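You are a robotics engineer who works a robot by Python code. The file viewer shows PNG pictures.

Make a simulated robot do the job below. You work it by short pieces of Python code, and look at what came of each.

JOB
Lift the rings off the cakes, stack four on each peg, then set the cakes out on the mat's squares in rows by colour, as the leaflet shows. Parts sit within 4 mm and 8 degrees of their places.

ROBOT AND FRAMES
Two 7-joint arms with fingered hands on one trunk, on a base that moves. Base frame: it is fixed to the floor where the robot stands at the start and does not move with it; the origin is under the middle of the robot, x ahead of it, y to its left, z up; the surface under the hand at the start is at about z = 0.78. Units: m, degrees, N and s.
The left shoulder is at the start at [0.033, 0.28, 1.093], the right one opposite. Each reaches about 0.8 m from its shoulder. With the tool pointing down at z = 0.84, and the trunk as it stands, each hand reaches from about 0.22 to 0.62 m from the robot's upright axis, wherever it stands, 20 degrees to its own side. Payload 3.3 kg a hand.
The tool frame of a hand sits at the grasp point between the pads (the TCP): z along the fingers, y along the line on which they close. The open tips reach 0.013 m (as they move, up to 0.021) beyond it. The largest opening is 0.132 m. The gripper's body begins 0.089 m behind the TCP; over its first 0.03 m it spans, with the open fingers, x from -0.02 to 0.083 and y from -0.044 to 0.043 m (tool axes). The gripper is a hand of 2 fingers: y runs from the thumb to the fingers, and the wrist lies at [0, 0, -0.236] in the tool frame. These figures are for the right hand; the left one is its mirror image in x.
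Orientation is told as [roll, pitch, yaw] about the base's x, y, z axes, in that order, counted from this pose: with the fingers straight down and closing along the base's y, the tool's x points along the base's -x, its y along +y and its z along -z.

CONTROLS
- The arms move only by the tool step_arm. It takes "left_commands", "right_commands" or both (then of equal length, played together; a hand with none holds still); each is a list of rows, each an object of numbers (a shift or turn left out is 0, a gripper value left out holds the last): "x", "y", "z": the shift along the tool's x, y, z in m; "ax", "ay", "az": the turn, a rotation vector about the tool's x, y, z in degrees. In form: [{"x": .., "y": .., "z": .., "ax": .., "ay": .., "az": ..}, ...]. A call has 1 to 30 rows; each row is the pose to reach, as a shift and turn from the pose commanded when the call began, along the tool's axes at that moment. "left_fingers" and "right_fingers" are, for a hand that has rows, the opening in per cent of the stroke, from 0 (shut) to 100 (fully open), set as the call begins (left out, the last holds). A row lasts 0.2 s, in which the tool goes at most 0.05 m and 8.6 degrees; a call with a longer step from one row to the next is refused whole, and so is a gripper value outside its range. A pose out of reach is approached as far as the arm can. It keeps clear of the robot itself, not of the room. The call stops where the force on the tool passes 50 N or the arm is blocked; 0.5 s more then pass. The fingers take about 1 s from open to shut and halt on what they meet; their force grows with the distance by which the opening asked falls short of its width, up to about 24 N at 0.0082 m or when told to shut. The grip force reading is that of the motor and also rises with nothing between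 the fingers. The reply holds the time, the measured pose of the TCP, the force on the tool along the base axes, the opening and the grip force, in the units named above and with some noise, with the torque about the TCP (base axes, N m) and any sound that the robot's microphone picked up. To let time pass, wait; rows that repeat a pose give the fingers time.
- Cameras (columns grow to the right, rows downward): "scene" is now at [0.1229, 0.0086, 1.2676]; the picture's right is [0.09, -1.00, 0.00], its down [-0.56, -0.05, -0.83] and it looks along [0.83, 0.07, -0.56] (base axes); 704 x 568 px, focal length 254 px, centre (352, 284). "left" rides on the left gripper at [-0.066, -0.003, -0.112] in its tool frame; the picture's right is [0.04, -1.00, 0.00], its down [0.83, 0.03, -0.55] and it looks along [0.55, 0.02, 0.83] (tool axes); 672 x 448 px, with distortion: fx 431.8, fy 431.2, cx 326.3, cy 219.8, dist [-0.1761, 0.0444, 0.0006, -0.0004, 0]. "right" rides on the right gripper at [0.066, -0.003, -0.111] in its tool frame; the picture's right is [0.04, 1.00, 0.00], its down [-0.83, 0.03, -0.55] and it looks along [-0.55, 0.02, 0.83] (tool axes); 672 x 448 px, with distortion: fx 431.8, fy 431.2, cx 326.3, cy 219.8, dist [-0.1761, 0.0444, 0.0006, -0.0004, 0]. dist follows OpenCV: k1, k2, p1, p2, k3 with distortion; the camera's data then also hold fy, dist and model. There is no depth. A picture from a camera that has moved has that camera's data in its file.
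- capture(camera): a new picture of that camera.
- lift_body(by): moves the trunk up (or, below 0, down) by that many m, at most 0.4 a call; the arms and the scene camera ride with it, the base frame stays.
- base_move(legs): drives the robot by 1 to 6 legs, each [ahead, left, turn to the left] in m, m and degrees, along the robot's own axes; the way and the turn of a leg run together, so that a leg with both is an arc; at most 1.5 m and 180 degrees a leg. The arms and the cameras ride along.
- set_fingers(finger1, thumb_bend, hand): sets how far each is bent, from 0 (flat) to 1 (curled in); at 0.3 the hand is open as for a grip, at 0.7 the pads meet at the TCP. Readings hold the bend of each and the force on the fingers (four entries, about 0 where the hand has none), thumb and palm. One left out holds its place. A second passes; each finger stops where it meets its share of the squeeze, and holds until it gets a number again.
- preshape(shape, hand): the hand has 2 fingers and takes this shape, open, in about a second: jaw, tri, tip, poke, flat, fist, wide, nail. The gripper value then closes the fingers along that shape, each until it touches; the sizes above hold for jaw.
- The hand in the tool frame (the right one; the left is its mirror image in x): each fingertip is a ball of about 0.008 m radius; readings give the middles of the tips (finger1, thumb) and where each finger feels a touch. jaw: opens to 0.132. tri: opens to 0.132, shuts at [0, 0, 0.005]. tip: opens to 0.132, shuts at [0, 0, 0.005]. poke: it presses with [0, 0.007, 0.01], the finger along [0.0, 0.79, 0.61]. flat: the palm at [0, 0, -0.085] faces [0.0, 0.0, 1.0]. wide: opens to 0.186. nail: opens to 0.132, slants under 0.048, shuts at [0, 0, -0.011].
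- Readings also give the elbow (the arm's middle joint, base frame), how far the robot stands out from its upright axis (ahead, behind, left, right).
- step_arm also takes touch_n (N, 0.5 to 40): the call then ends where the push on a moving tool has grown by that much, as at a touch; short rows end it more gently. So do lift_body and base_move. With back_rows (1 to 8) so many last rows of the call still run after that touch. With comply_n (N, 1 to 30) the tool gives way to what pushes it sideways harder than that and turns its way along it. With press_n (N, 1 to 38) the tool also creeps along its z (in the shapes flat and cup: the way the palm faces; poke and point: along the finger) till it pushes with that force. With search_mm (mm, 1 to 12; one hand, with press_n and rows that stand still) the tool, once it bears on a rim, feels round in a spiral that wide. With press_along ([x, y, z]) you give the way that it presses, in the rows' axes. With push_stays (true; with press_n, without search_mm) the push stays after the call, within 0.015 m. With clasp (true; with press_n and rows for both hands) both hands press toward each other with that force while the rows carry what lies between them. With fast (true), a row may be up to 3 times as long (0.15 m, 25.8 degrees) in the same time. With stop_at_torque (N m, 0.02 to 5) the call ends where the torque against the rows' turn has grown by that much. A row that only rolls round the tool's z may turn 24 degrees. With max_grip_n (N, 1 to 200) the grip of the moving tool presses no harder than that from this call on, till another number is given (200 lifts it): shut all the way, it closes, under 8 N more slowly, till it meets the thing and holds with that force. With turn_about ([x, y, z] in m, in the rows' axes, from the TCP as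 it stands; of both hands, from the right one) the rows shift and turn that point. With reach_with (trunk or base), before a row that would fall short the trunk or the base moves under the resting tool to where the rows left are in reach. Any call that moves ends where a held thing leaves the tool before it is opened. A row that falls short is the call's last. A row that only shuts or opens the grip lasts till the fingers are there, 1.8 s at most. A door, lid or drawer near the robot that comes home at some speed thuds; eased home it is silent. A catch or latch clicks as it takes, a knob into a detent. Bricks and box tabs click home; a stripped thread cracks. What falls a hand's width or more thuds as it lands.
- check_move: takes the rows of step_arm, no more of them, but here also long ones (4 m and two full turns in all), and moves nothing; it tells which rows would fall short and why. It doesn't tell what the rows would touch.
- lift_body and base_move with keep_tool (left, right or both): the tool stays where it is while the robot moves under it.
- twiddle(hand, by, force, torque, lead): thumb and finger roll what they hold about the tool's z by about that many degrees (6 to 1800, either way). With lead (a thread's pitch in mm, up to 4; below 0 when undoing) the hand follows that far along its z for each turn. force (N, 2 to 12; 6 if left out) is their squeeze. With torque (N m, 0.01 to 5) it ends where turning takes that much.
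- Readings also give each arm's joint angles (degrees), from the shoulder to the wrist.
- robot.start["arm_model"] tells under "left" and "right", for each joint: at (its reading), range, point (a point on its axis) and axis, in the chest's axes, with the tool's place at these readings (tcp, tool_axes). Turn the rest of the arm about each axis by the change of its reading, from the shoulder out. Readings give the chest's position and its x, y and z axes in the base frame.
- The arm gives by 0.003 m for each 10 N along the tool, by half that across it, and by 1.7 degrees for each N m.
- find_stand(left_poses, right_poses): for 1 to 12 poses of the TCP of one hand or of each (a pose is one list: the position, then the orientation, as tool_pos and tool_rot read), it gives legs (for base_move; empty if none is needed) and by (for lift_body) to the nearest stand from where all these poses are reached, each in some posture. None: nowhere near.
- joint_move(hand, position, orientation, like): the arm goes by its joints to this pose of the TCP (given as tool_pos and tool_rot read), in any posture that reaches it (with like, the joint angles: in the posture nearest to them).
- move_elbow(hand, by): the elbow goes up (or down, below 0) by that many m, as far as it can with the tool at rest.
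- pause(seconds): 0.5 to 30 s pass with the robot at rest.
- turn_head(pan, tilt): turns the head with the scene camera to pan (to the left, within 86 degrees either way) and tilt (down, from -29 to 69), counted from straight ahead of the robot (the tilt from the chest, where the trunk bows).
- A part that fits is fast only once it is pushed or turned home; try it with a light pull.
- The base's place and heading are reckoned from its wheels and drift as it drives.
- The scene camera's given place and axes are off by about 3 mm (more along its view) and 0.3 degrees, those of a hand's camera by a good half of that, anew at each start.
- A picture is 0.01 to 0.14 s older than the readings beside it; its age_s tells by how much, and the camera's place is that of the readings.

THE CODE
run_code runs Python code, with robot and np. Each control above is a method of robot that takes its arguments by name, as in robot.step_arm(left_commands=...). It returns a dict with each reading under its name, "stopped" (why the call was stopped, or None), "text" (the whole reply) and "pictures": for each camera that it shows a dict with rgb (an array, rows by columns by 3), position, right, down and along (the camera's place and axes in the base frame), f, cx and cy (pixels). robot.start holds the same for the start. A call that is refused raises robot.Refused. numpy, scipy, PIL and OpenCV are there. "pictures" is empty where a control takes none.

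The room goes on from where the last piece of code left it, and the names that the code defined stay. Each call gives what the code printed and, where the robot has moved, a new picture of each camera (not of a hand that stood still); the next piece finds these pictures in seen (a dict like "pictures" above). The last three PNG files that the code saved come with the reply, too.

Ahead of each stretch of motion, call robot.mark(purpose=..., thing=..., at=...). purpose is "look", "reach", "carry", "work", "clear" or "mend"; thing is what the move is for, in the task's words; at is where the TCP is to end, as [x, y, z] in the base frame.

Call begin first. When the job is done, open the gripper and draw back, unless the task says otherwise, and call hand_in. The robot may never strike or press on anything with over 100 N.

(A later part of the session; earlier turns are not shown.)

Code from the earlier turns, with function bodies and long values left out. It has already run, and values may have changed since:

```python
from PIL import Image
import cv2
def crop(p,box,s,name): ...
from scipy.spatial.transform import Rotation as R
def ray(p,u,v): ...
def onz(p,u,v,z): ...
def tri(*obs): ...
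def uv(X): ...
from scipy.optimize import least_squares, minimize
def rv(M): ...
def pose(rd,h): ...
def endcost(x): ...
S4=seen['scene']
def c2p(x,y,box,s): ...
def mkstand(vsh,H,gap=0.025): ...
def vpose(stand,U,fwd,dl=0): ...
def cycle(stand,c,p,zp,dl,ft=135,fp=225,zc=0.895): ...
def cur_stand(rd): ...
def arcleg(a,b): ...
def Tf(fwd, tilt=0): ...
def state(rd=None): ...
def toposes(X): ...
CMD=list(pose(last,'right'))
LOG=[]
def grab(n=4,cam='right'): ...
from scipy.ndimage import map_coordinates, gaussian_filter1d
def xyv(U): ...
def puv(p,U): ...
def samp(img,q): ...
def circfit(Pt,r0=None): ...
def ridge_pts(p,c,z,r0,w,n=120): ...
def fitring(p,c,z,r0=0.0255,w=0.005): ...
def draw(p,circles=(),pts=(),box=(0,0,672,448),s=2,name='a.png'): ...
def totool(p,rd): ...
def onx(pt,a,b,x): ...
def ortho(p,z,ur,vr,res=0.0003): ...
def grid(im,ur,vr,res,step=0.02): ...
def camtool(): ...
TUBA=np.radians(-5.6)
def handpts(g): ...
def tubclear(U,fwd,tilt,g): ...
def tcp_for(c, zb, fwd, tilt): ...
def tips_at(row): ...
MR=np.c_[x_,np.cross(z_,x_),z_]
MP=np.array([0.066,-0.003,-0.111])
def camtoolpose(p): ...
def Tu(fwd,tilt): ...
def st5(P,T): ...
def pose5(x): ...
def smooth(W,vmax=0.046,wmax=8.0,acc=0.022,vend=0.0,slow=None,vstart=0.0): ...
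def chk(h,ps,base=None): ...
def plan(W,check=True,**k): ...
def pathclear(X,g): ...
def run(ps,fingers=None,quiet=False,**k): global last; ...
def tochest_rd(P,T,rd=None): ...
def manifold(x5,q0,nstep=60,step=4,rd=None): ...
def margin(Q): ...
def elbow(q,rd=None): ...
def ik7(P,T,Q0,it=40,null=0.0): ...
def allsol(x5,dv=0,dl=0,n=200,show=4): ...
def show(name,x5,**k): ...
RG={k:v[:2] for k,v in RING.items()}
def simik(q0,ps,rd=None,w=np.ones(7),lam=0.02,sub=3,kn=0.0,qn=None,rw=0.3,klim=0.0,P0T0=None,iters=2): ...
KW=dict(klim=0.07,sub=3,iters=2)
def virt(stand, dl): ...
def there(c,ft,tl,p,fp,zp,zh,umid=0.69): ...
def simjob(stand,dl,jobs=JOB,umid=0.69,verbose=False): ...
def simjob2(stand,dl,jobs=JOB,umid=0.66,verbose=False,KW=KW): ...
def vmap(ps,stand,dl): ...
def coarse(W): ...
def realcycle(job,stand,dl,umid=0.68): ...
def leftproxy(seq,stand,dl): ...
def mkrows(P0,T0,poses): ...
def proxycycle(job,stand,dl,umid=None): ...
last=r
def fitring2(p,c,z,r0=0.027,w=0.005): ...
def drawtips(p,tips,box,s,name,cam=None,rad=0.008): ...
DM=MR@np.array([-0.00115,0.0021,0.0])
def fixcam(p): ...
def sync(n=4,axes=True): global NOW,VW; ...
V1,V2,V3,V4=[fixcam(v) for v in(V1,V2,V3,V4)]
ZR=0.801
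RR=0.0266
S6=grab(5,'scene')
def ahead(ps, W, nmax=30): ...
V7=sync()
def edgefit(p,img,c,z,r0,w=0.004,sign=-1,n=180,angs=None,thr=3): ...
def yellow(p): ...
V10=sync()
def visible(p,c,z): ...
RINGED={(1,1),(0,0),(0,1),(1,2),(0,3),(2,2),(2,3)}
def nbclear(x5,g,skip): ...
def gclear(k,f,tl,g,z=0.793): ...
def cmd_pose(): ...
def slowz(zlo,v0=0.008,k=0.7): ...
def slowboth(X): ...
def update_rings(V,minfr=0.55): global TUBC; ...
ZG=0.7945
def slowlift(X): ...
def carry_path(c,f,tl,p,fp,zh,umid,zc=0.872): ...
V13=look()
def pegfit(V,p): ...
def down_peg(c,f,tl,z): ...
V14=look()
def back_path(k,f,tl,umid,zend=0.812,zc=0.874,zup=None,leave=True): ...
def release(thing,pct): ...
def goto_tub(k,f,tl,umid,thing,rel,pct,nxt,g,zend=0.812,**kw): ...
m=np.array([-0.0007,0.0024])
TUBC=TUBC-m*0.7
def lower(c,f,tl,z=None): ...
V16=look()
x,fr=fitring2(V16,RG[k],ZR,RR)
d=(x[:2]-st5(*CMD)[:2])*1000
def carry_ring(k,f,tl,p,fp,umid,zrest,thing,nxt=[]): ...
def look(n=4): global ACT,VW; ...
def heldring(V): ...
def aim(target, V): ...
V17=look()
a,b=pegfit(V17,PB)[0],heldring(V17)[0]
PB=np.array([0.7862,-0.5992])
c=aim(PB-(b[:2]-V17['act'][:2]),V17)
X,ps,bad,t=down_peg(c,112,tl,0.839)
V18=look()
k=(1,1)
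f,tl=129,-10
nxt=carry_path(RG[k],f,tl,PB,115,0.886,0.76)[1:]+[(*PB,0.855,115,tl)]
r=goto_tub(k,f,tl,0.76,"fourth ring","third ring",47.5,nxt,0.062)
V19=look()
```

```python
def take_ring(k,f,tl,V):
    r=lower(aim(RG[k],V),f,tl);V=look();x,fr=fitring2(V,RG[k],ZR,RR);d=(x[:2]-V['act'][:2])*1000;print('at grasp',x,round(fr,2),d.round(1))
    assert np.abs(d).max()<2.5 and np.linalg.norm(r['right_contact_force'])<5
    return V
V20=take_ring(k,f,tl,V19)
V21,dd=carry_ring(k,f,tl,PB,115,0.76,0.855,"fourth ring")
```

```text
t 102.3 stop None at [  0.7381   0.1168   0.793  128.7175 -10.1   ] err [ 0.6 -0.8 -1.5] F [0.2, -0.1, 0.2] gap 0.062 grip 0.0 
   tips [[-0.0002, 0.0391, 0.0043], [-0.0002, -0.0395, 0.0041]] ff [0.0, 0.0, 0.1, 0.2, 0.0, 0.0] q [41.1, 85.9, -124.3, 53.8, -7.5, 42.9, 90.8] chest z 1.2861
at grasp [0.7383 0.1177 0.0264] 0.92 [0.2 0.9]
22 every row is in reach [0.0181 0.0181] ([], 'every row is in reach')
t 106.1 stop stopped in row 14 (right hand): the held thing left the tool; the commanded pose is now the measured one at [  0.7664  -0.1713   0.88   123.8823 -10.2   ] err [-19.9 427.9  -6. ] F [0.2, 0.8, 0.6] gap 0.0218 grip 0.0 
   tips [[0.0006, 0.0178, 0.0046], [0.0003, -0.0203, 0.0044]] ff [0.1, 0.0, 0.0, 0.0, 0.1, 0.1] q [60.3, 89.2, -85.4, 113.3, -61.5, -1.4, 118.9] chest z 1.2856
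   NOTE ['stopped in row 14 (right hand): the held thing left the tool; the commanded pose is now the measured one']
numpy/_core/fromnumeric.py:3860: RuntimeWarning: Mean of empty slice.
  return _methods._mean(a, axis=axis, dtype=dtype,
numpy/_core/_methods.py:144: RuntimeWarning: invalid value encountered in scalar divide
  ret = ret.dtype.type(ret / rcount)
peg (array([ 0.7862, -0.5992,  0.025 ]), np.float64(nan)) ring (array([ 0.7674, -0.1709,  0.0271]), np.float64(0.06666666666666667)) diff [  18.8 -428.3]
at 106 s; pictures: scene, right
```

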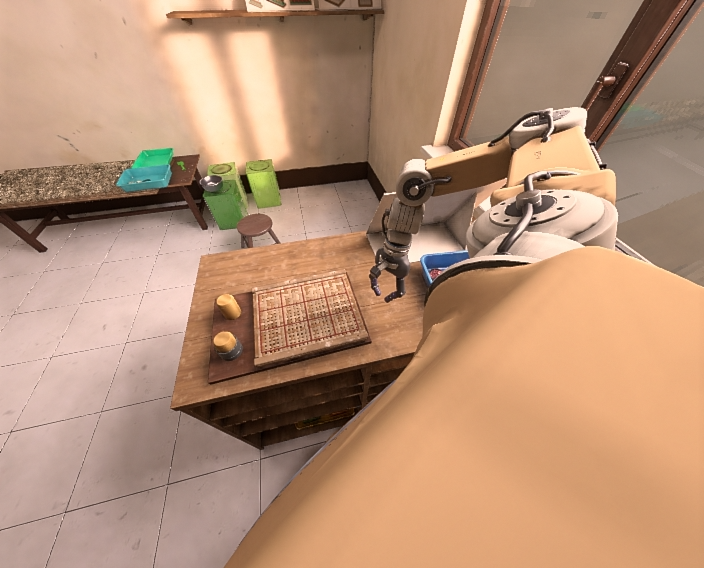

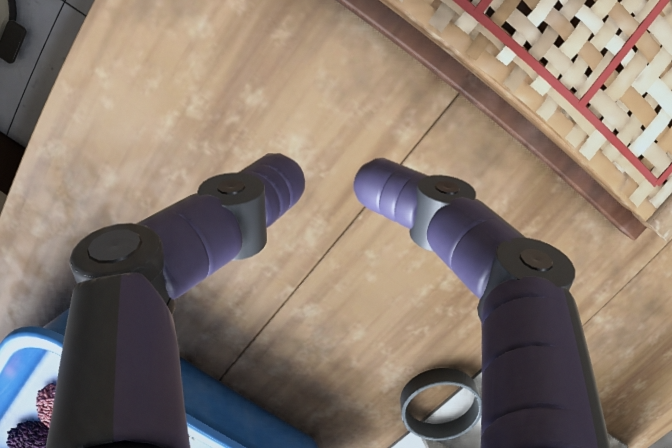

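```python
print(last['text'])
V21=look();S7=grab(5,'scene')
crop(V21,(340,320,540,448),6,'a.png')
a=np.hstack([S6['rgb'][215:300,355:470],S7['rgb'][215:300,355:470]]);crop(a,(0,0,230,85),6.5,'b.png')
c0=uv(onz(V21,441,411,0.797));print(c0,fitring2(V21,c0,0.797,RR))
Xc=smooth([[0.7375,0.1176,ZG,129,-10]]+[list(w) for w in carry_path(np.array([0.7375,0.1176]),129,-10,PB,115,0.886,0.76)],slow=slowlift)
Q,e=simik(LOG[-2]['right_joint angles'],[pose5(x) for x in Xc],**KW)
for i,(x,q,ee) in enumerate(zip(Xc,Q,e)): print(i+2,x.round(3),q.round(),round(ee,4))
```

```text
time_s: 106.1
left_tool_pos: [1.1439, -0.5998, 1.2646]
left_tool_rot: [0.0, 0.0, -131.9]
left_contact_force: [0.3, 0.0, 0.2]
left_ft_torque: [0.0, 0.0, 0.01]
left_finger_gap: 0.1319
left_gripper_force: 0.0
left_shape: jaw
left_bend: [0.3, 0.3]
left_finger forces: [0.0, 0.1, 0.0, 0.1, 0.0, 0.0]
left_fingertips: [[-0.0007, 0.074, 0.0057], [0.0002, -0.0745, 0.0054]]
left_joint angles: [151.9, 4.0, -129.2, 82.5, -71.1, 64.4, -113.0]
left_elbow: [1.3694, -0.5344, 1.5339]
right_tool_pos: [0.7806, -0.08, 0.8849]
right_tool_rot: [0.1, 10.2, 130.6]
right_contact_force: [0.2, 0.8, 0.6]
right_ft_torque: [-0.07, 0.03, 0.0]
right_finger_gap: 0.0218
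right_gripper_force: 0.0
right_shape: jaw
right_bend: [0.64, 0.63]
right_finger forces: [0.1, 0.0, 0.0, 0.0, 0.1, 0.1]
right_fingertips: [[0.0006, 0.0178, 0.0046], [0.0003, -0.0203, 0.0044]]
right_joint angles: [60.3, 89.2, -85.4, 113.3, -61.5, -1.4, 118.9]
right_elbow: [0.8235, 0.1252, 1.2745]
right joints allow a turn about the tool's z of: [50.0, -290.0]
trunk travel left (down, up): [-0.568, 0.193]
robot x, y, heading: [1.2814, -0.2191, -131.8]
stands out: [0.466, 0.301, 0.344, 0.634]
chest position: [1.276, -0.2177, 1.2856]
chest axes: [[-0.6683, -0.7438, -0.0091], [0.7438, -0.6683, 0.0027], [-0.0081, -0.005, 1.0]]
head pan, tilt: [-54.9, 50.0]
stopped in row 14 (right hand): the held thing left the tool; the commanded pose is now the measured one
[ 0.5877 -0.0615  0.797 ] (array([ 0.5887, -0.0619,  0.0263]), np.float64(0.46666666666666673))
2 [  0.738   0.118   0.799 129.    -10.   ] [  43.   87. -123.   55.  -13.   42.   87.] 0.0001
3 [  0.738   0.118   0.804 129.    -10.   ] [  44.   88. -121.   56.  -16.   42.   85.] 0.0
4 [  0.738   0.118   0.81  129.    -10.   ] [  45.   89. -119.   57.  -19.   41.   82.] 0.0
5 [  0.738   0.118   0.823 129.    -10.   ] [  46.   92. -116.   59.  -26.   40.   78.] 0.0
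6 [  0.738   0.109   0.85  128.972 -10.   ] [  49.   97. -108.   64.  -39.   36.   71.] 0.0
7 [  0.743   0.069   0.866 128.727 -10.   ] [  51.  102. -100.   77.  -46.   26.   73.] 0.0
8 [  0.749   0.026   0.871 127.834 -10.   ] [ 54. 104. -97.  88. -49.  19.  81.] 0.0
9 [  0.755  -0.018   0.874 126.798 -10.   ] [ 55. 103. -94.  97. -51.  13.  89.] 0.0
10 [  0.759  -0.062   0.876 125.899 -10.   ] [ 57. 101. -91. 104. -54.   8.  98.] 0.0
11 [  0.762  -0.107   0.877 125.006 -10.   ] [ 58.  97. -89. 108. -57.   4. 106.] 0.0
12 [  0.765  -0.151   0.878 124.114 -10.   ] [ 60.  91. -87. 112. -60.  -0. 115.] 0.0
13 [  0.767  -0.196   0.879 123.22  -10.   ] [ 62.  85. -85. 113. -64.  -3. 124.] 0.0
14 [  0.769  -0.24    0.88  122.319 -10.   ] [ 64.  77. -84. 113. -67.  -6. 132.] 0.0
15 [  0.772  -0.284   0.881 121.407 -10.   ] [ 67.  69. -84. 111. -70.  -7. 139.] 0.0
16 [  0.774  -0.329   0.883 120.466 -10.   ] [ 70.  61. -85. 108. -72.  -8. 145.] 0.0
17 [  0.777  -0.373   0.884 119.421 -10.   ] [ 72.  53. -87. 103. -73.  -8. 149.] 0.0001
18 [  0.78   -0.417   0.886 118.324 -10.   ] [ 75.  44. -89.  96. -73.  -7. 153.] 0.0001
19 [  0.783  -0.462   0.887 117.255 -10.   ] [ 77.  36. -91.  88. -72.  -6. 155.] 0.0001
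20 [  0.785  -0.506   0.888 116.295 -10.   ] [ 79.  27. -93.  78. -71.  -4. 155.] 0.0
21 [  0.786  -0.551   0.889 115.526 -10.   ] [ 81.  17. -95.  64. -70.   0. 152.] 0.0001
22 [  0.786  -0.585   0.888 115.117 -10.   ] [ 82.   7. -99.  49. -69.   5. 149.] 0.0002
23 [  0.786  -0.599   0.886 115.    -10.   ] [  82.    2. -102.   40.  -68.   10.  146.] 0.0002
at 107 s; pictures: a.png, b.png
```

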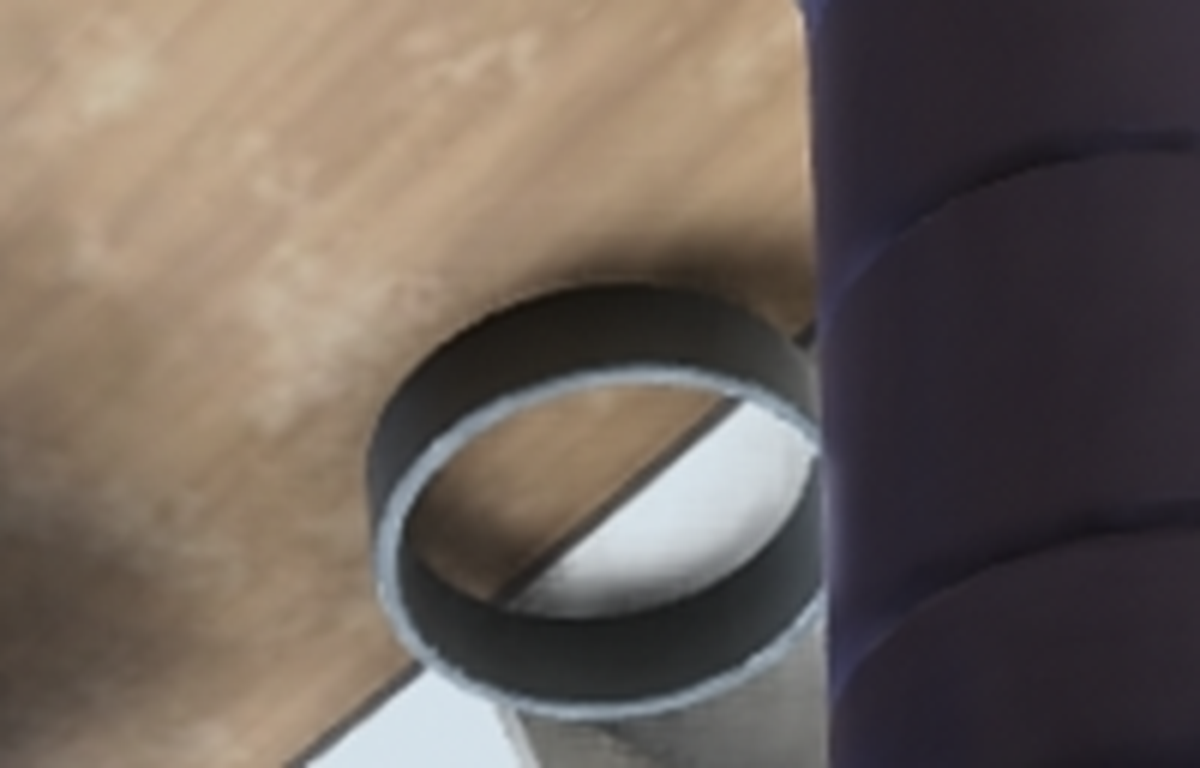

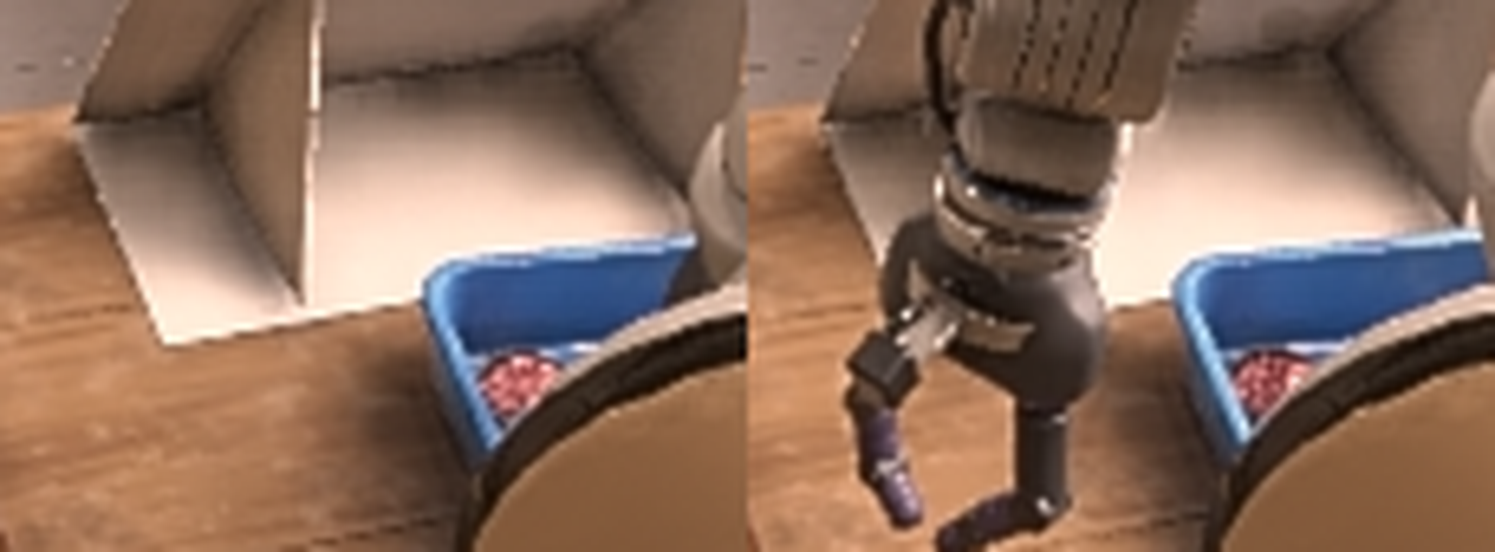

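```python
ZT=0.7815
print('rib foot scene',uv(onz(S6,401.5,261.5,ZT+0.002)),'hand',uv(onz(V21,423,437,ZT+0.002)),uv(tri((S6,401.5,261.5),(V21,423,437))[0]))
print('sheet corner',uv(onz(S6,380.5,268,ZT)),uv(onz(V1,645,180,ZT)),'sheet edge',uv(onz(V21,390,447,ZT)),uv(onz(V21,474,375,ZT)))
print('rib back',uv(onz(S6,386,229,ZT)),'rib top',uv(tri((S6,403.5,205),(S4,349,209))[0]))
print('rib edge V1',uv(onz(V1,337,410,ZT)), 'scene4 rib foot',uv(onz(S4,355.5,262,ZT)))
ur=(0.50,0.72);vr=(-0.17,0.08)
a=grid(ortho(V21,0.783,ur,vr),ur,vr,0.0003);b=grid(ortho(S6,0.783,ur,vr),ur,vr,0.0003);Image.fromarray(np.hstack([a,b])).save('a.png')
```

```text
rib foot scene [ 0.5641 -0.0266  0.7835] hand [ 0.5656 -0.023   0.7835] [ 0.5762 -0.0325  0.7953]
sheet corner [ 0.5754 -0.1099  0.7815] [ 0.5784 -0.1099  0.7815] sheet edge [0.5775 0.0022 0.7815] [ 0.5779 -0.0911  0.7815]
rib back [ 0.37   -0.0206  0.7815] rib top [ 0.5137 -0.0347  0.9894]
rib edge V1 [0.5522 0.2392 0.7815] scene4 rib foot [ 0.5437 -0.0278  0.7815]
at 107 s; pictures: a.png
```

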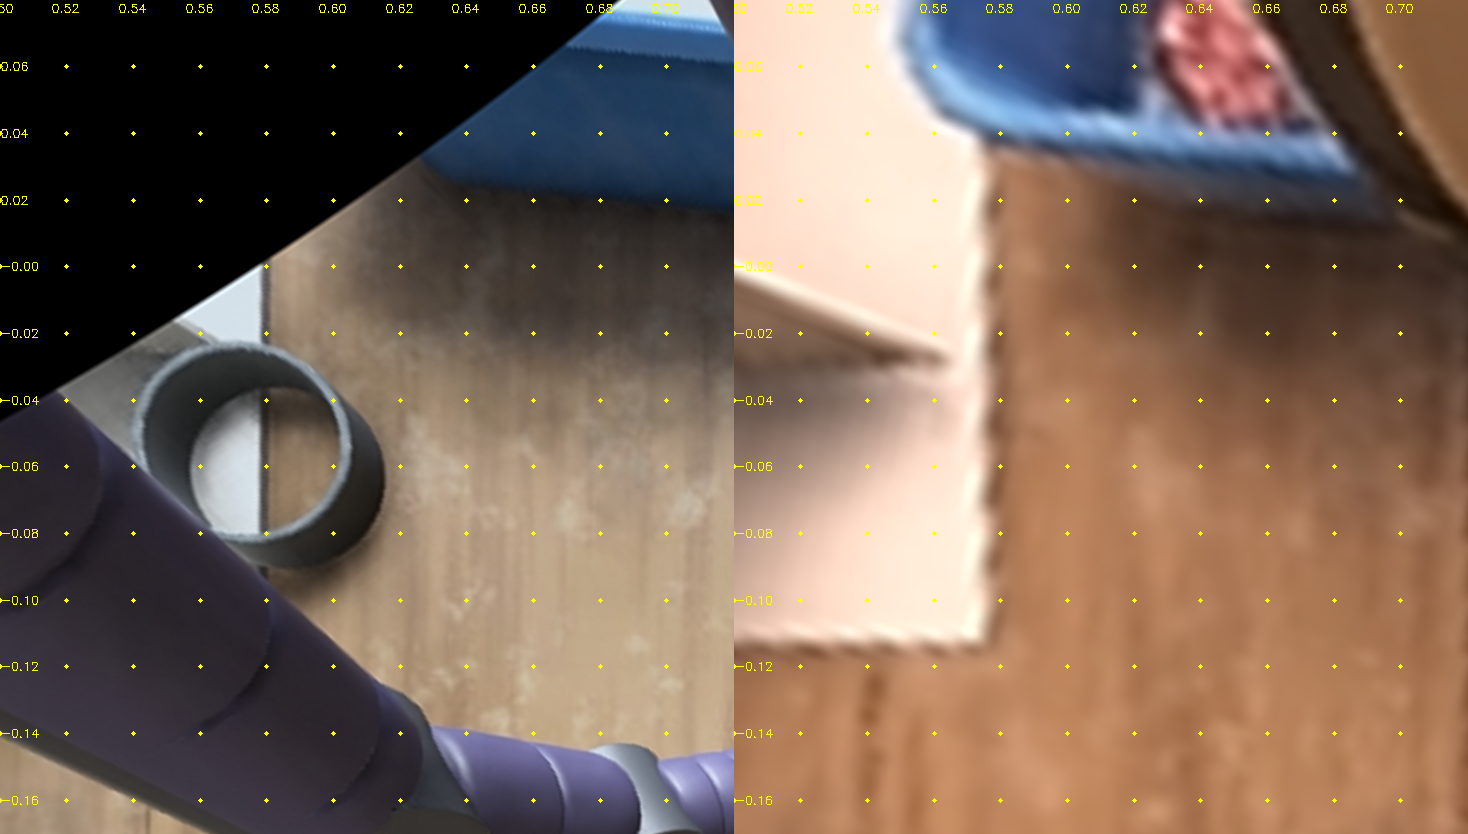

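```python
CMD[:]=cmd_pose();print(st5(*CMD))
cd=np.array([0.5885,-0.063]);f,tl=135,20
X,ps,bad,t=plan([(0.66,-0.115,0.862,131,10),(0.60,-0.073,0.835,135,20),(*cd,0.815,f,tl)],slow=lambda X:0.012+np.maximum(X[:,2]-0.815,0)*0.6);print(len(ps),t,pathclear(X,0.066))
print(ahead(ps,[(*cd,0.793,f,tl),(0.60,-0.075,0.84,f,tl),(0.66,-0.2,0.875,160,tl),(0.72,-0.4,0.885,195,tl),(*PB,0.886,225,tl),(*PB,0.855,225,tl)]))
def outclear(x5,g):
    P,T=pose5(x5);H=handpts(g);Xh=H[:,:3]@Tu(x5[3],x5[4]).T+uv(P)
    c,s=np.cos(TUBA),np.sin(TUBA);d=Xh[:,:2]-TUBC;a=np.abs(c*d[:,0]+s*d[:,1]);b=np.abs(-s*d[:,0]+c*d[:,1])
    qa,qb=a-(0.123-0.035),b-(0.158-0.035);sd=np.hypot(np.maximum(qa,0),np.maximum(qb,0))-0.035
    tub=(np.hypot(np.maximum(sd,0),np.maximum(Xh[:,2]-0.845,0))-H[:,3]).min()
    rib=(np.hypot(np.maximum(Xh[:,0]-0.567,0),Xh[:,1]+0.027)-H[:,3]).min()
    return tub,rib
print(np.min([outclear(x,0.066) for x in list(X)+[[*cd,0.793,f,tl]]],0))
assert not bad
robot.mark(purpose="mend",thing="fourth ring, fallen on the table",at=list(pose5([*cd,0.793,f,tl])[0]))
r=run(ps,fingers=50);V22=look()
for z in (0.796,0.799,0.802): print(z,fitring2(V22,cd,z,RR*(V22['position'][2]-z)/(V22['position'][2]-0.799),w=0.007))
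```

```text
[  0.7644  -0.1729   0.8792 123.7242 -10.2704]
8 every row is in reach [-0.152  -0.1503]
([], 'every row is in reach')
[0.0181 0.043 ]
t 108.7 stop None at [  0.5875  -0.0645   0.8147 134.7319  19.9002] err [-1.1 -1.5 -0.3] F [0.6, 0.4, -0.7] gap 0.0657 grip 0.0 
   tips [[0.0003, 0.041, 0.0051], [-0.0003, -0.0419, 0.005]] ff [0.0, 0.0, 0.0, 0.1, 0.0, 0.1] q [58.3, 72.0, -91.1, 72.0, -55.6, -19.7, 86.5] chest z 1.2874
0.796 (array([ 0.5834, -0.0655,  0.0289]), np.float64(0.6083333333333334))
0.799 (array([ 0.5856, -0.0674,  0.0281]), np.float64(0.6))
0.802 (array([ 0.5877, -0.0693,  0.0273]), np.float64(0.5833333333333334))
at 109 s; pictures: scene, right
```

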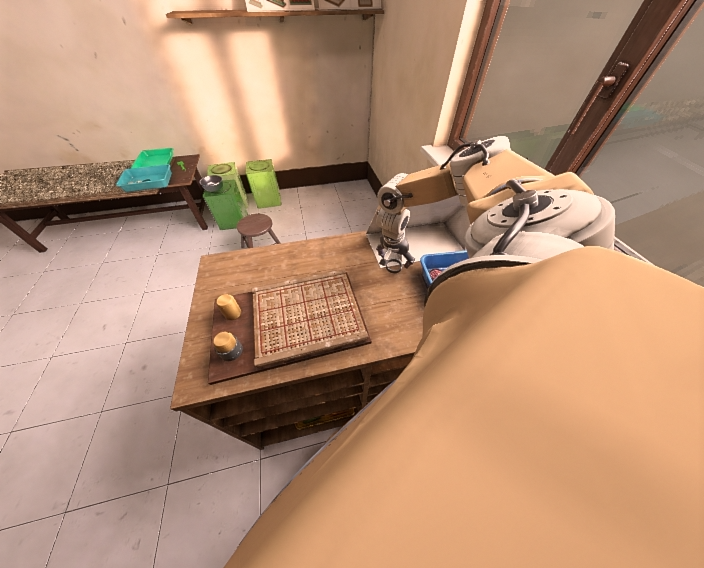

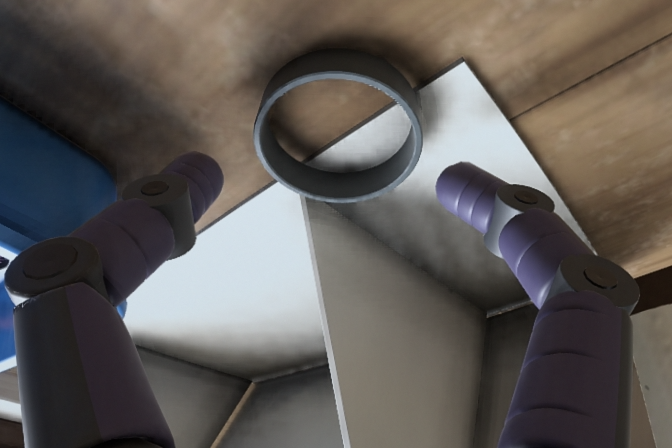

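```python
def circ3(x,r,an):
    n=np.array([x[3],x[4],1.]);n/=np.linalg.norm(n);a=np.cross([0,1,0],n);a/=np.linalg.norm(a);b=np.cross(n,a)
    return x[:3]+np.outer(r*np.cos(an),a)+np.outer(r*np.sin(an),b)
def rimpix(V,x,r,w,n=100):
    g=V['rgb'].astype(float).min(2);an=np.linspace(0,2*np.pi,n,endpoint=False);rr=np.arange(r-w-0.002,r+w+0.002,0.0001)
    I=np.array([samp(g,puv(V,circ3(x,q,an))) for q in rr]).T;I=gaussian_filter1d(I,2,axis=1);k=17
    Rg=np.minimum(I[:,k:-k]-I[:,:-2*k],I[:,k:-k]-I[:,2*k:]);Rg=np.nan_to_num(Rg,nan=-99);i=Rg.argmax(1);ok=Rg.max(1)>8
    return np.array([puv(V,circ3(x,rr[k:-k][j],an[m:m+1]))[0] for m,j in enumerate(i)])[ok]
def fit3(Vs,x0,r=0.0264,ws=(0.004,0.002,0.001),prior=None):
    x=np.array(x0,float)
    for w in ws:
        rays=[]
        for V in Vs:
            for q in rimpix(V,x,r,w):
                o,d=ray(V,*q);rays.append(np.r_[uv(o),uv(d)])
        rays=np.array(rays)
        def res(x):
            n=np.array([x[3],x[4],1.]);t=((x[:3]-rays[:,:3])@n)/(rays[:,3:]@n);P=rays[:,:3]+t[:,None]*rays[:,3:]
            return np.linalg.norm(P-x[:3],axis=1)-r
        s=least_squares(res,x,loss='cauchy',f_scale=0.0003,x_scale=[1,1,1,30,30]);x=s.x
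    return x,np.mean(np.abs(res(x))<0.0004),len(rays)
for Vs in ([V22],[V21,V22]):
    x3,fr,n=fit3(Vs,[0.588,-0.068,0.802,0.05,0]);print(x3,fr,n,np.degrees(np.hypot(*x3[3:])))
x3,fr,n=fit3([V22],[0.588,-0.068,0.802,0.05,0])
an=np.linspace(0,2*np.pi,60);n_=np.array([x3[3],x3[4],1.]);n_/=np.linalg.norm(n_)
draw(V22,pts=[],box=(230,30,450,220),s=6);im=np.array(Image.open('a.png'))
for U in list(circ3(x3,0.0264,an))+list(circ3(np.r_[x3[:3]-0.016*n_,x3[3:]],0.0275,an)):
    a=(puv(V22,U)[0]+0.5-[230,30])*6-0.5;cv2.circle(im,(int(a[0]),int(a[1])),2,(0,255,0),-1)
Image.fromarray(im).save('a.png')
print('check on a level ring',fit3([V19],[*RG[(1,1)],ZR,0,0]),RG[(1,1)])
```

```text
[ 0.587  -0.0658  0.7988  0.0782 -0.0159] 0.8271604938271605 81 4.574152561170367
[ 0.5871 -0.0659  0.799   0.0815 -0.0135] 0.6097560975609756 123 4.734013116581679
check on a level ring (array([ 0.7382,  0.1175,  0.8011,  0.0616, -0.0693]), np.float64(0.93), 100) [0.7379 0.1179]
at 109 s; pictures: a.png
```

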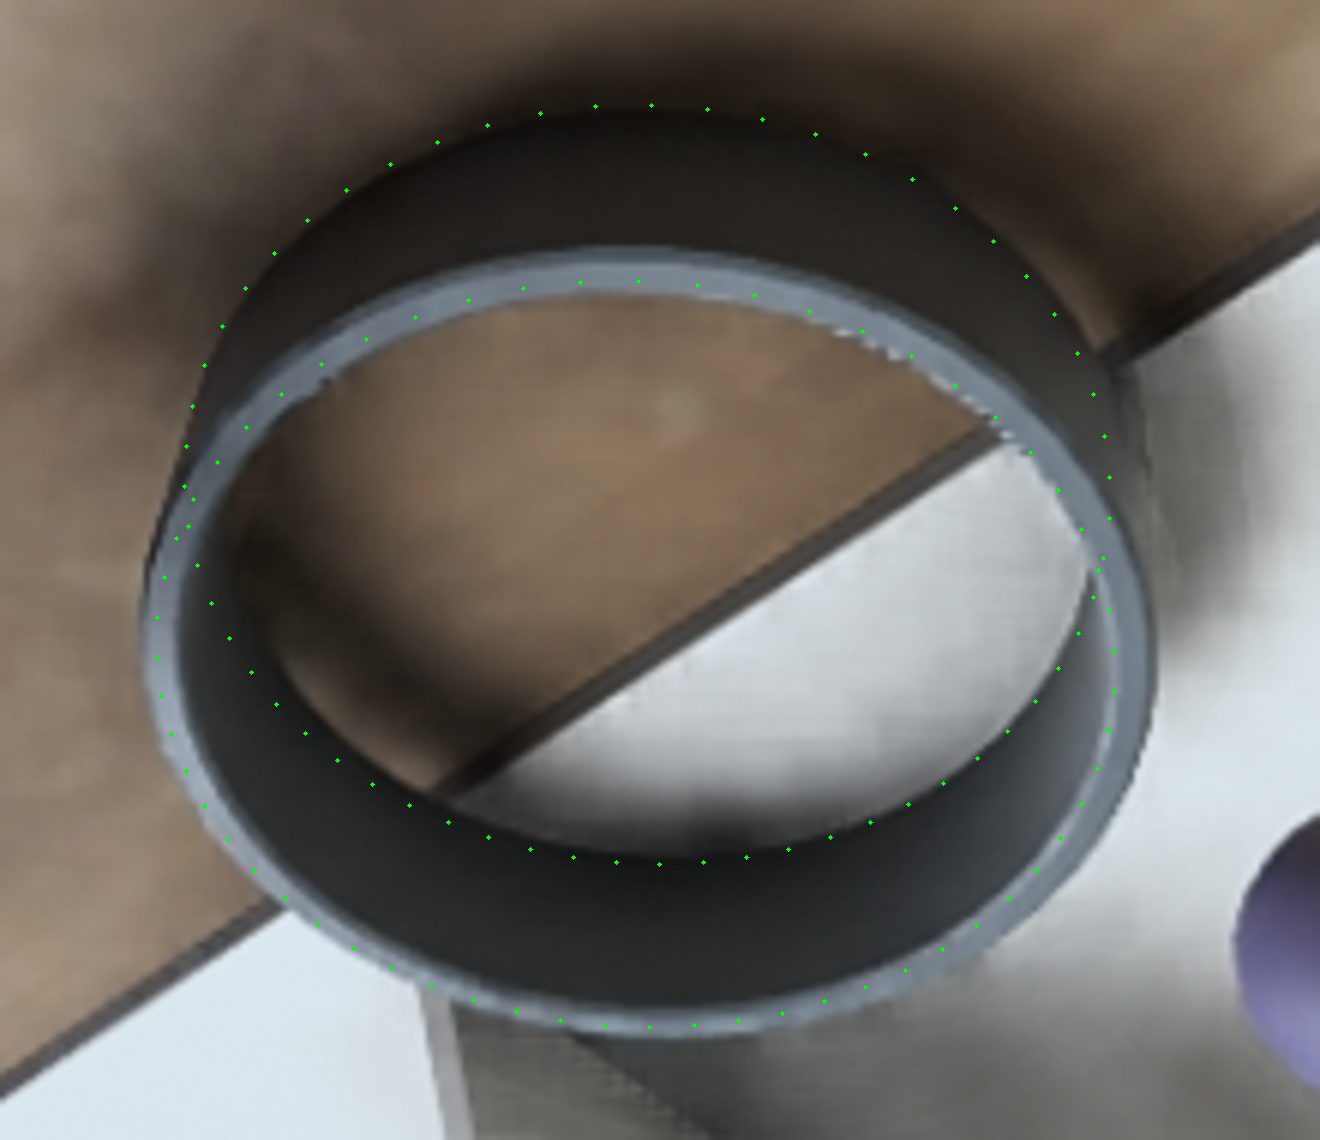

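```python
cd=np.array([0.5864,-0.066])
r=lower(aim(cd,V22),f,tl,0.7938);V23=look();x3,fr,n=fit3([V23],x3,ws=(0.002,0.001));print(x3,fr,V23['act'])
assert np.linalg.norm(r['right_contact_force'])<5 and np.linalg.norm(x3[:2]-V23['act'][:2])<0.003
x0=st5(*CMD)
X,ps,bad,t=plan([(x0[0]+0.001,x0[1]-0.001,0.81,f,tl),(0.60,-0.08,0.835,f,tl)],slow=lambda X:0.006+np.maximum(X[:,2]-0.80,0)*0.7);assert not bad
robot.mark(purpose="mend",thing="fourth ring, fallen on the table",at=list(pose5([*PB,0.855,225,tl])[0]))
r=run([tuple(CMD)]+ps,fingers=0,max_grip_n=5);V24=look()
x4,fr,n=fit3([V24],np.r_[x3[:3]-V23['act'][:3]+V24['act'][:3],x3[3:]]);print(x4,fr,x4[:3]-V24['act'][:3])
```

```text
t 109.7 stop None at [  0.5888  -0.0644   0.7937 134.866   19.9001] err [ 1.9  0.9 -0.1] F [-0.6, -1.1, 0.8] gap 0.0657 grip 0.0 
   tips [[0.0003, 0.041, 0.0051], [-0.0003, -0.0419, 0.005]] ff [0.0, 0.0, 0.0, 0.0, 0.0, 0.1] q [55.4, 69.1, -91.7, 68.1, -51.9, -18.9, 85.8] chest z 1.2874
[ 0.5879 -0.0639  0.7986  0.0788 -0.012 ] 0.8735632183908046 [  0.5888  -0.0644   0.7937 134.8712  19.9419]
t 112.0 stop None at [  0.5989  -0.0785   0.8363 134.9     19.9   ] err [-1.1  1.6  1.3] F [0.0, 0.0, 0.5] gap 0.0522 grip 5.3 
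   tips [[-0.0003, 0.0334, 0.0047], [0.0004, -0.034, 0.0048]] ff [4.4, 0.0, 0.1, 0.0, 4.5, 0.0] q [59.8, 74.1, -88.4, 79.9, -61.4, -23.3, 91.5] chest z 1.2874
[ 0.5955 -0.076   0.8394  0.0942 -0.0374] 0.8166666666666667 [-0.0034  0.0024  0.0031]
at 112 s; pictures: scene, right
```

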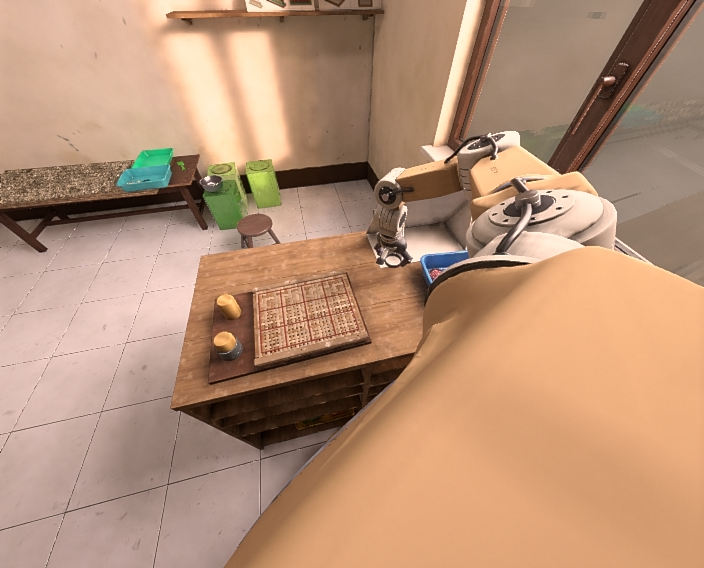

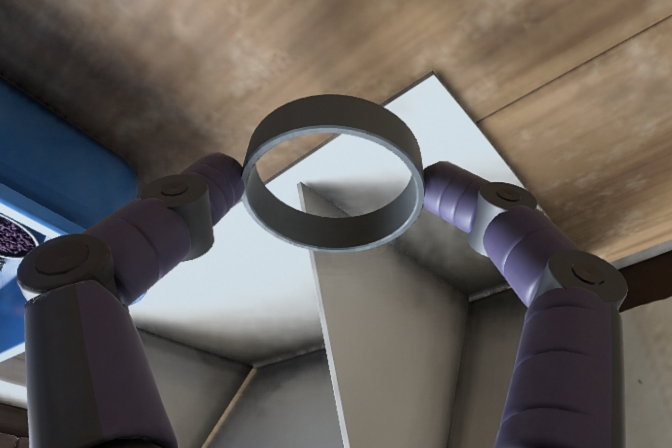

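```python
a=np.hstack([V23['rgb'][70:270,200:470],V24['rgb'][70:270,200:470]]);crop(a,(0,0,540,200),2.8,'a.png')
for fp in (215,235):
    W=[(0.64,-0.15,0.868,150,19),(0.72,-0.38,0.887,135+(fp-135)*0.66,17),(PB[0]-0.008,PB[1]+0.03,0.892,fp-2,16),(*PB,0.889,fp,16)]
    X,ps,bad,t=plan(W,vmax=0.04);print(fp,len(ps),t,ahead(ps,[(*PB,0.855,fp,16),(*PB,0.888,fp,16),(0.72,-0.3,0.88,190,20),(0.69,0.0,0.874,150,22),(*RG[0,1],0.86,135,22),(*RG[0,1],ZG,135,22)]))
```

```text
215 16 every row is in reach ([], 'every row is in reach')
235 16 every row is in reach ([], 'every row is in reach')
at 112 s; pictures: scene, a.png
```

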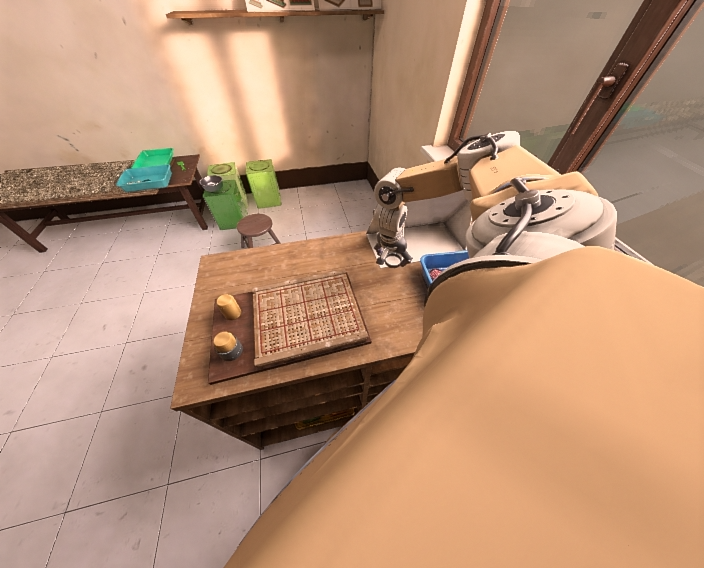

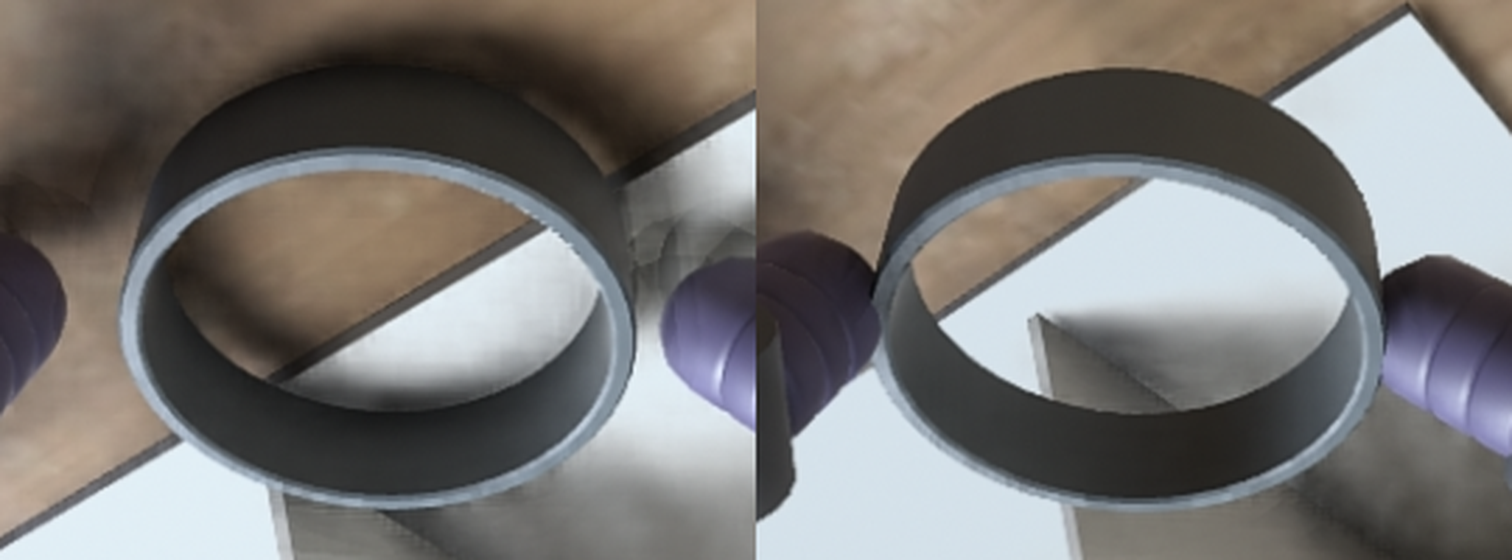

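```python
fp=215;tl=16
W=[(0.64,-0.15,0.868,150,19),(0.72,-0.38,0.887,135+(fp-135)*0.66,17),(PB[0]-0.008,PB[1]+0.03,0.892,fp-2,16),(PB[0]+0.001,PB[1]+0.001,0.889,fp,16)]
X,ps,bad,t=plan(W,vmax=0.04);assert not bad
r=run(ps);V25=look()
x4,fr,n=fit3([V25],np.r_[V25['act'][:3]+[-0.001,-0.001,0.0047],0,0]);print(x4,fr,x4[:3]-V25['act'][:3])
draw(V25,[(*PB,0.865,0.0226),(*PB,0.869,0.0192),(*x4[:3],0.0264),(*PB,0.845,0.0264)],box=(200,20,470,290),s=4.5)
```

```text
t 116.3 stop None at [  0.7892  -0.5977   0.8869 215.0272  15.8   ] err [ 2.   0.5 -2.1] F [0.5, -0.4, -0.3] gap 0.0521 grip 4.7 
   tips [[-0.0003, 0.0334, 0.0047], [0.0004, -0.034, 0.0048]] ff [4.4, 0.0, 0.0, 0.1, 4.4, 0.0] q [86.0, 5.5, -106.9, 68.6, -66.7, -12.9, 69.9] chest z 1.2826
[ 0.7889 -0.5971  0.8929 -0.0607  0.0294] 0.8085106382978723 [-0.0003  0.0006  0.006 ]
at 116 s; pictures: scene, right, a.png
```

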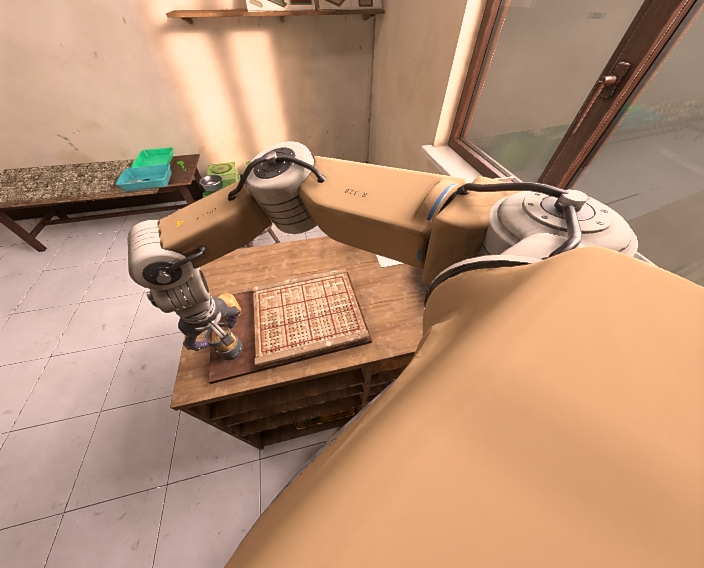

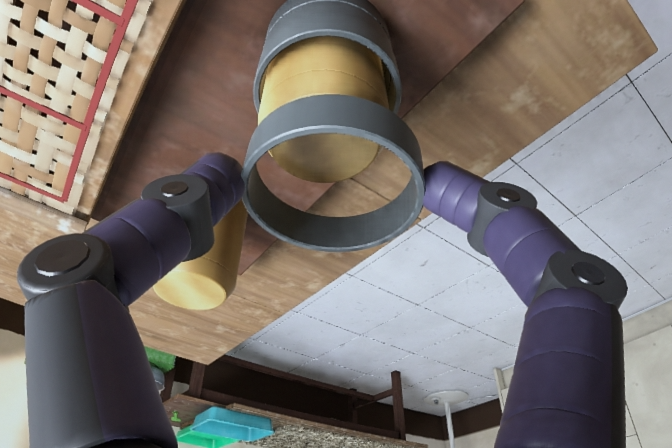

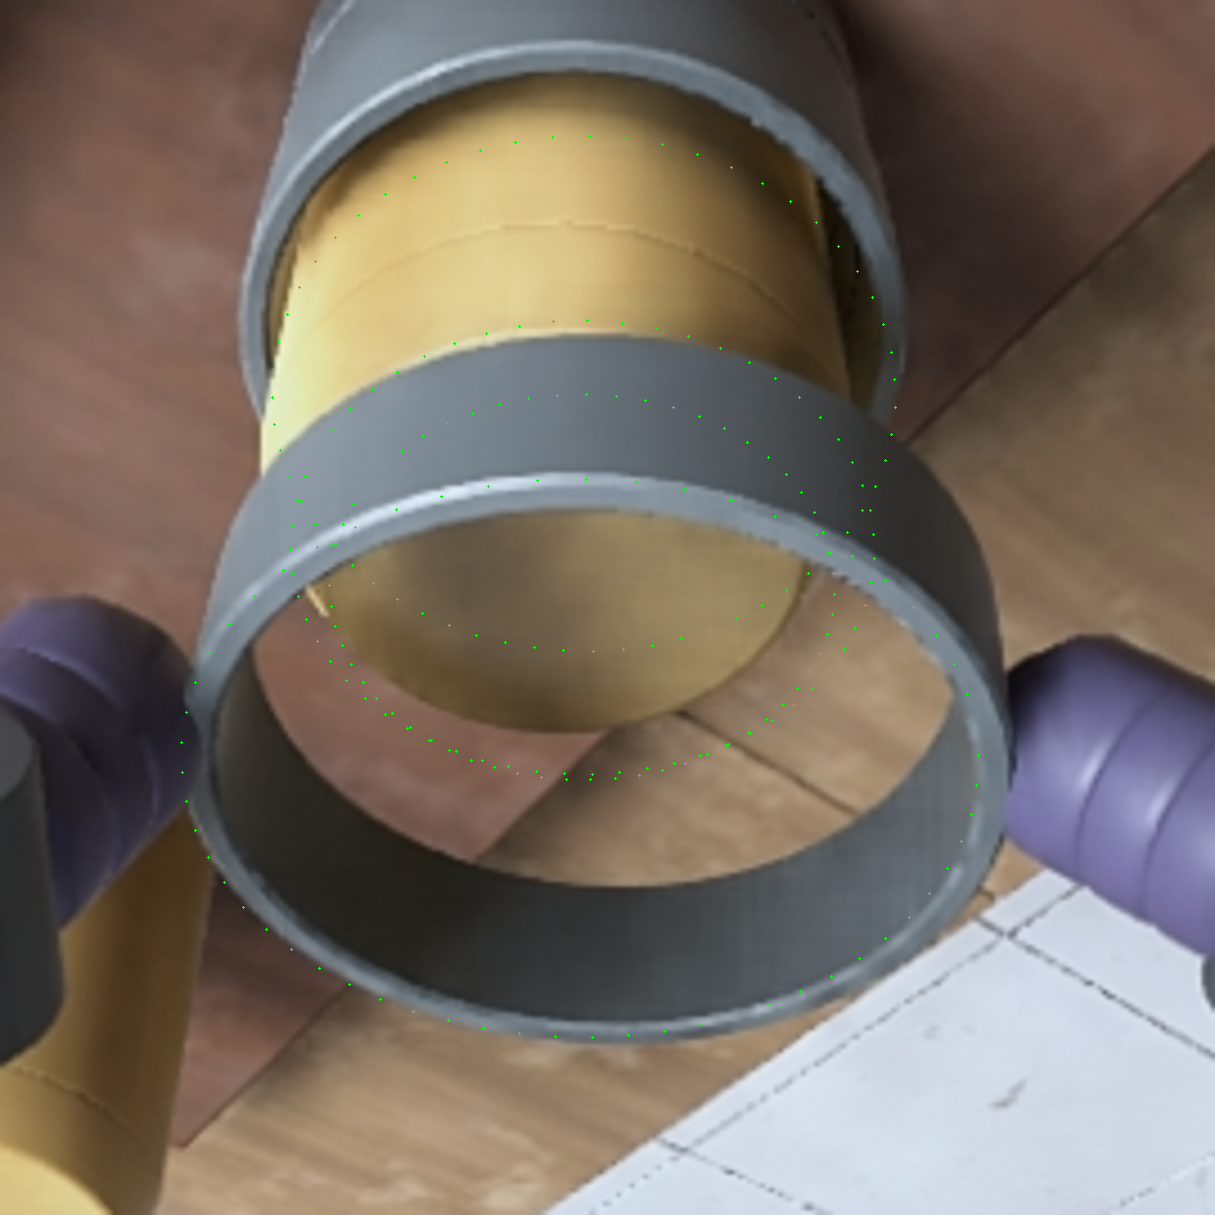

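```python
def rays_of(V,pts):
    return np.array([np.r_[uv(o),uv(d)] for o,d in (ray(V,*q) for q in pts)])
def fit_rays(rays,x0,r,free=(0,1,2),rfree=False):
    x0=np.r_[x0,r].astype(float);free=list(free)+([5] if rfree else [])
    def res(y):
        x=x0.copy();x[free]=y;n=np.array([x[3],x[4],1.]);t=((x[:3]-rays[:,:3])@n)/(rays[:,3:]@n);P=rays[:,:3]+t[:,None]*rays[:,3:]
        return np.linalg.norm(P-x[:3],axis=1)-x[5]
    s=least_squares(res,x0[free],loss='cauchy',f_scale=0.0003);x0[free]=s.x;return x0,np.abs(res(s.x)).mean()
B3=(200,20)
third=[c2p(*q,B3,4.5) for q in [(258,405),(243,360),(239,310),(248,250),(290,172),(345,112),(430,65),(570,39),(700,58),(800,112),(868,190),(898,265),(906,330),(897,395)]]
held=[c2p(*q,B3,4.5) for q in [(186,700),(200,650),(270,575),(400,502),(580,472),(760,500),(900,575),(985,670),(1011,765),(1000,840),(940,935),(800,1012),(610,1042),(430,1012),(280,920),(205,815)]]
pegtop=[c2p(*q,B3,4.5) for q in [(330,615),(380,673),(460,717),(565,733),(660,718),(750,668),(795,605),(808,568)]]
print('act',V25['act'])
for RO in (0.0276,):
    print('held',fit_rays(rays_of(V25,held),x4,RO,(0,1,2,3,4)))
    print('third',fit_rays(rays_of(V25,third),[*PB,0.84,0,0],RO),fit_rays(rays_of(V25,third),[*PB,0.84,0,0],RO,(0,1,2,3,4)))
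print('pegtop',fit_rays(rays_of(V25,pegtop),[*PB,0.865,0,0],0.0192))
# the same top face seen from straight above
for V in (V7,V17,V18,V10):
    g=V['rgb'].astype(float).mean(2)
    print([edgefit(V,g,PB,z,0.0190*(V['position'][2]-z)/(V['position'][2]-0.868),0.0012,sign=1)[0] for z in (0.862,0.866,0.870)])
```

```text
act [  0.7892  -0.5977   0.8869 215.0831  15.7621]
held (array([ 0.7887, -0.5987,  0.892 , -0.0459,  0.0375,  0.0276]), np.float64(0.00016643999066886486))
third (array([ 0.7907, -0.5946,  0.8442,  0.    ,  0.    ,  0.0276]), np.float64(9.782941356407403e-05)) (array([ 0.7908, -0.5946,  0.8441, -0.0114, -0.006 ,  0.0276]), np.float64(9.789013384318557e-05))
pegtop (array([ 0.7867, -0.5966,  0.8656,  0.    ,  0.    ,  0.0192]), np.float64(3.64738616210592e-05))
[array([ 0.7855, -0.5993,  0.0208]), array([ 0.7856, -0.5994,  0.0203]), array([ 0.7859, -0.5994,  0.0198])]
[array([ 0.7857, -0.6   ,  0.0204]), array([ 0.7858, -0.6001,  0.0199]), array([ 0.786 , -0.6002,  0.0194])]
[array([ 0.7852, -0.5995,  0.02  ]), array([ 0.7855, -0.5996,  0.0192]), array([ 0.7858, -0.5997,  0.0185])]
[array([ 0.7869, -0.5981,  0.0213]), array([ 0.7869, -0.5979,  0.0205]), array([ 0.787 , -0.5979,  0.0194])]
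at 116 s; pictures: none, as the robot has not moved
```

```python
def pegside(V,p,zs,rp=0.0226,w=0.006):
    o=uv(V['position']);Y=yellow(V);d=np.array(p)-o[:2];L=np.linalg.norm(d);a0=np.arctan2(d[1],d[0]);ha=np.arcsin(rp/L);res=[]
    for sg in(1,-1):
        aa=a0+sg*(ha+np.linspace(-w,w,121)/L);Lt=np.sqrt(L*L-rp*rp);A=[]
        for z in zs:
            U=np.c_[o[0]+Lt*np.cos(aa),o[1]+Lt*np.sin(aa),np.full(len(aa),z)];I=samp(Y,puv(V,U));D=-gaussian_filter1d(I,2,order=1)
            i=np.nanargmax(D);A.append((aa[i],D[i]))
        A=np.array(A);res.append(np.median(A[:,0]));print('   side',sg,np.degrees(A[:,0]).round(2),A[:,1].round(1))
    am=np.mean(res);Ln=rp/np.sin((res[0]-res[1])/2);return o[:2]+Ln*np.array([np.cos(am),np.sin(am)])
print(pegside(V25,PB,np.arange(0.848,0.8601,0.002)))
print('A',pegside(V25,[0.663,-0.603],np.arange(0.84,0.8601,0.003)))
for n_,V in (('V7',V7),('V13',V13),('V17',V17),('V18',V18),('V14',V14),('V10',V10)):
    print(n_,[edgefit(V,yellow(V),PB,z,0.0226*(V['position'][2]-z)/(V['position'][2]-0.865),0.0015)[0].round(4) for z in (0.86,0.865)],V['position'][2].round(4))
```

```text
side 1 [-128.08 -128.37 -126.13 -126.6  -128.55 -132.09 -127.31] [1.5 1.3 0.2 0.1 0.1 0.1 0.1]
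   side -1 [-158.61 -158.55 -158.49 -158.43 -158.37 -158.31 -159.14] [4.4 4.  3.9 2.  1.2 0.9 0.2]
[ 0.7944 -0.592 ]
   side 1 [-157.03 -156.94 -156.89 -157.65 -155.55 -157.43 -157.9 ] [0.4 0.5 0.3 0.1 0.2 0.3 0.3]
   side -1 [-170.34 -169.65 -169.27 -168.78 -168.4  -168.13 -167.36] [0.2 0.1 0.2 0.2 0.3 0.4 2.4]
A [ 0.6526 -0.6054]
V7 [array([ 0.786 , -0.5978,  0.0234]), array([ 0.7864, -0.5979,  0.0227])] 1.0303
V13 [array([ 0.7859, -0.5999,  0.0237]), array([ 0.7862, -0.6004,  0.0229])] 1.0181
V17 [array([ 0.7857, -0.5994,  0.0236]), array([ 0.7859, -0.5996,  0.0228])] 1.0203
V18 [array([ 0.7864, -0.5996,  0.0239]), array([ 0.7867, -0.5998,  0.0228])] 0.9724
V14 [array([ 0.7856, -0.5998,  0.0238]), array([ 0.7863, -0.6008,  0.0225])] 0.9549
V10 [array([ 0.7861, -0.5975,  0.0236]), array([ 0.7864, -0.5976,  0.0221])] 0.9405
at 116 s; pictures: none, as the robot has not moved
```

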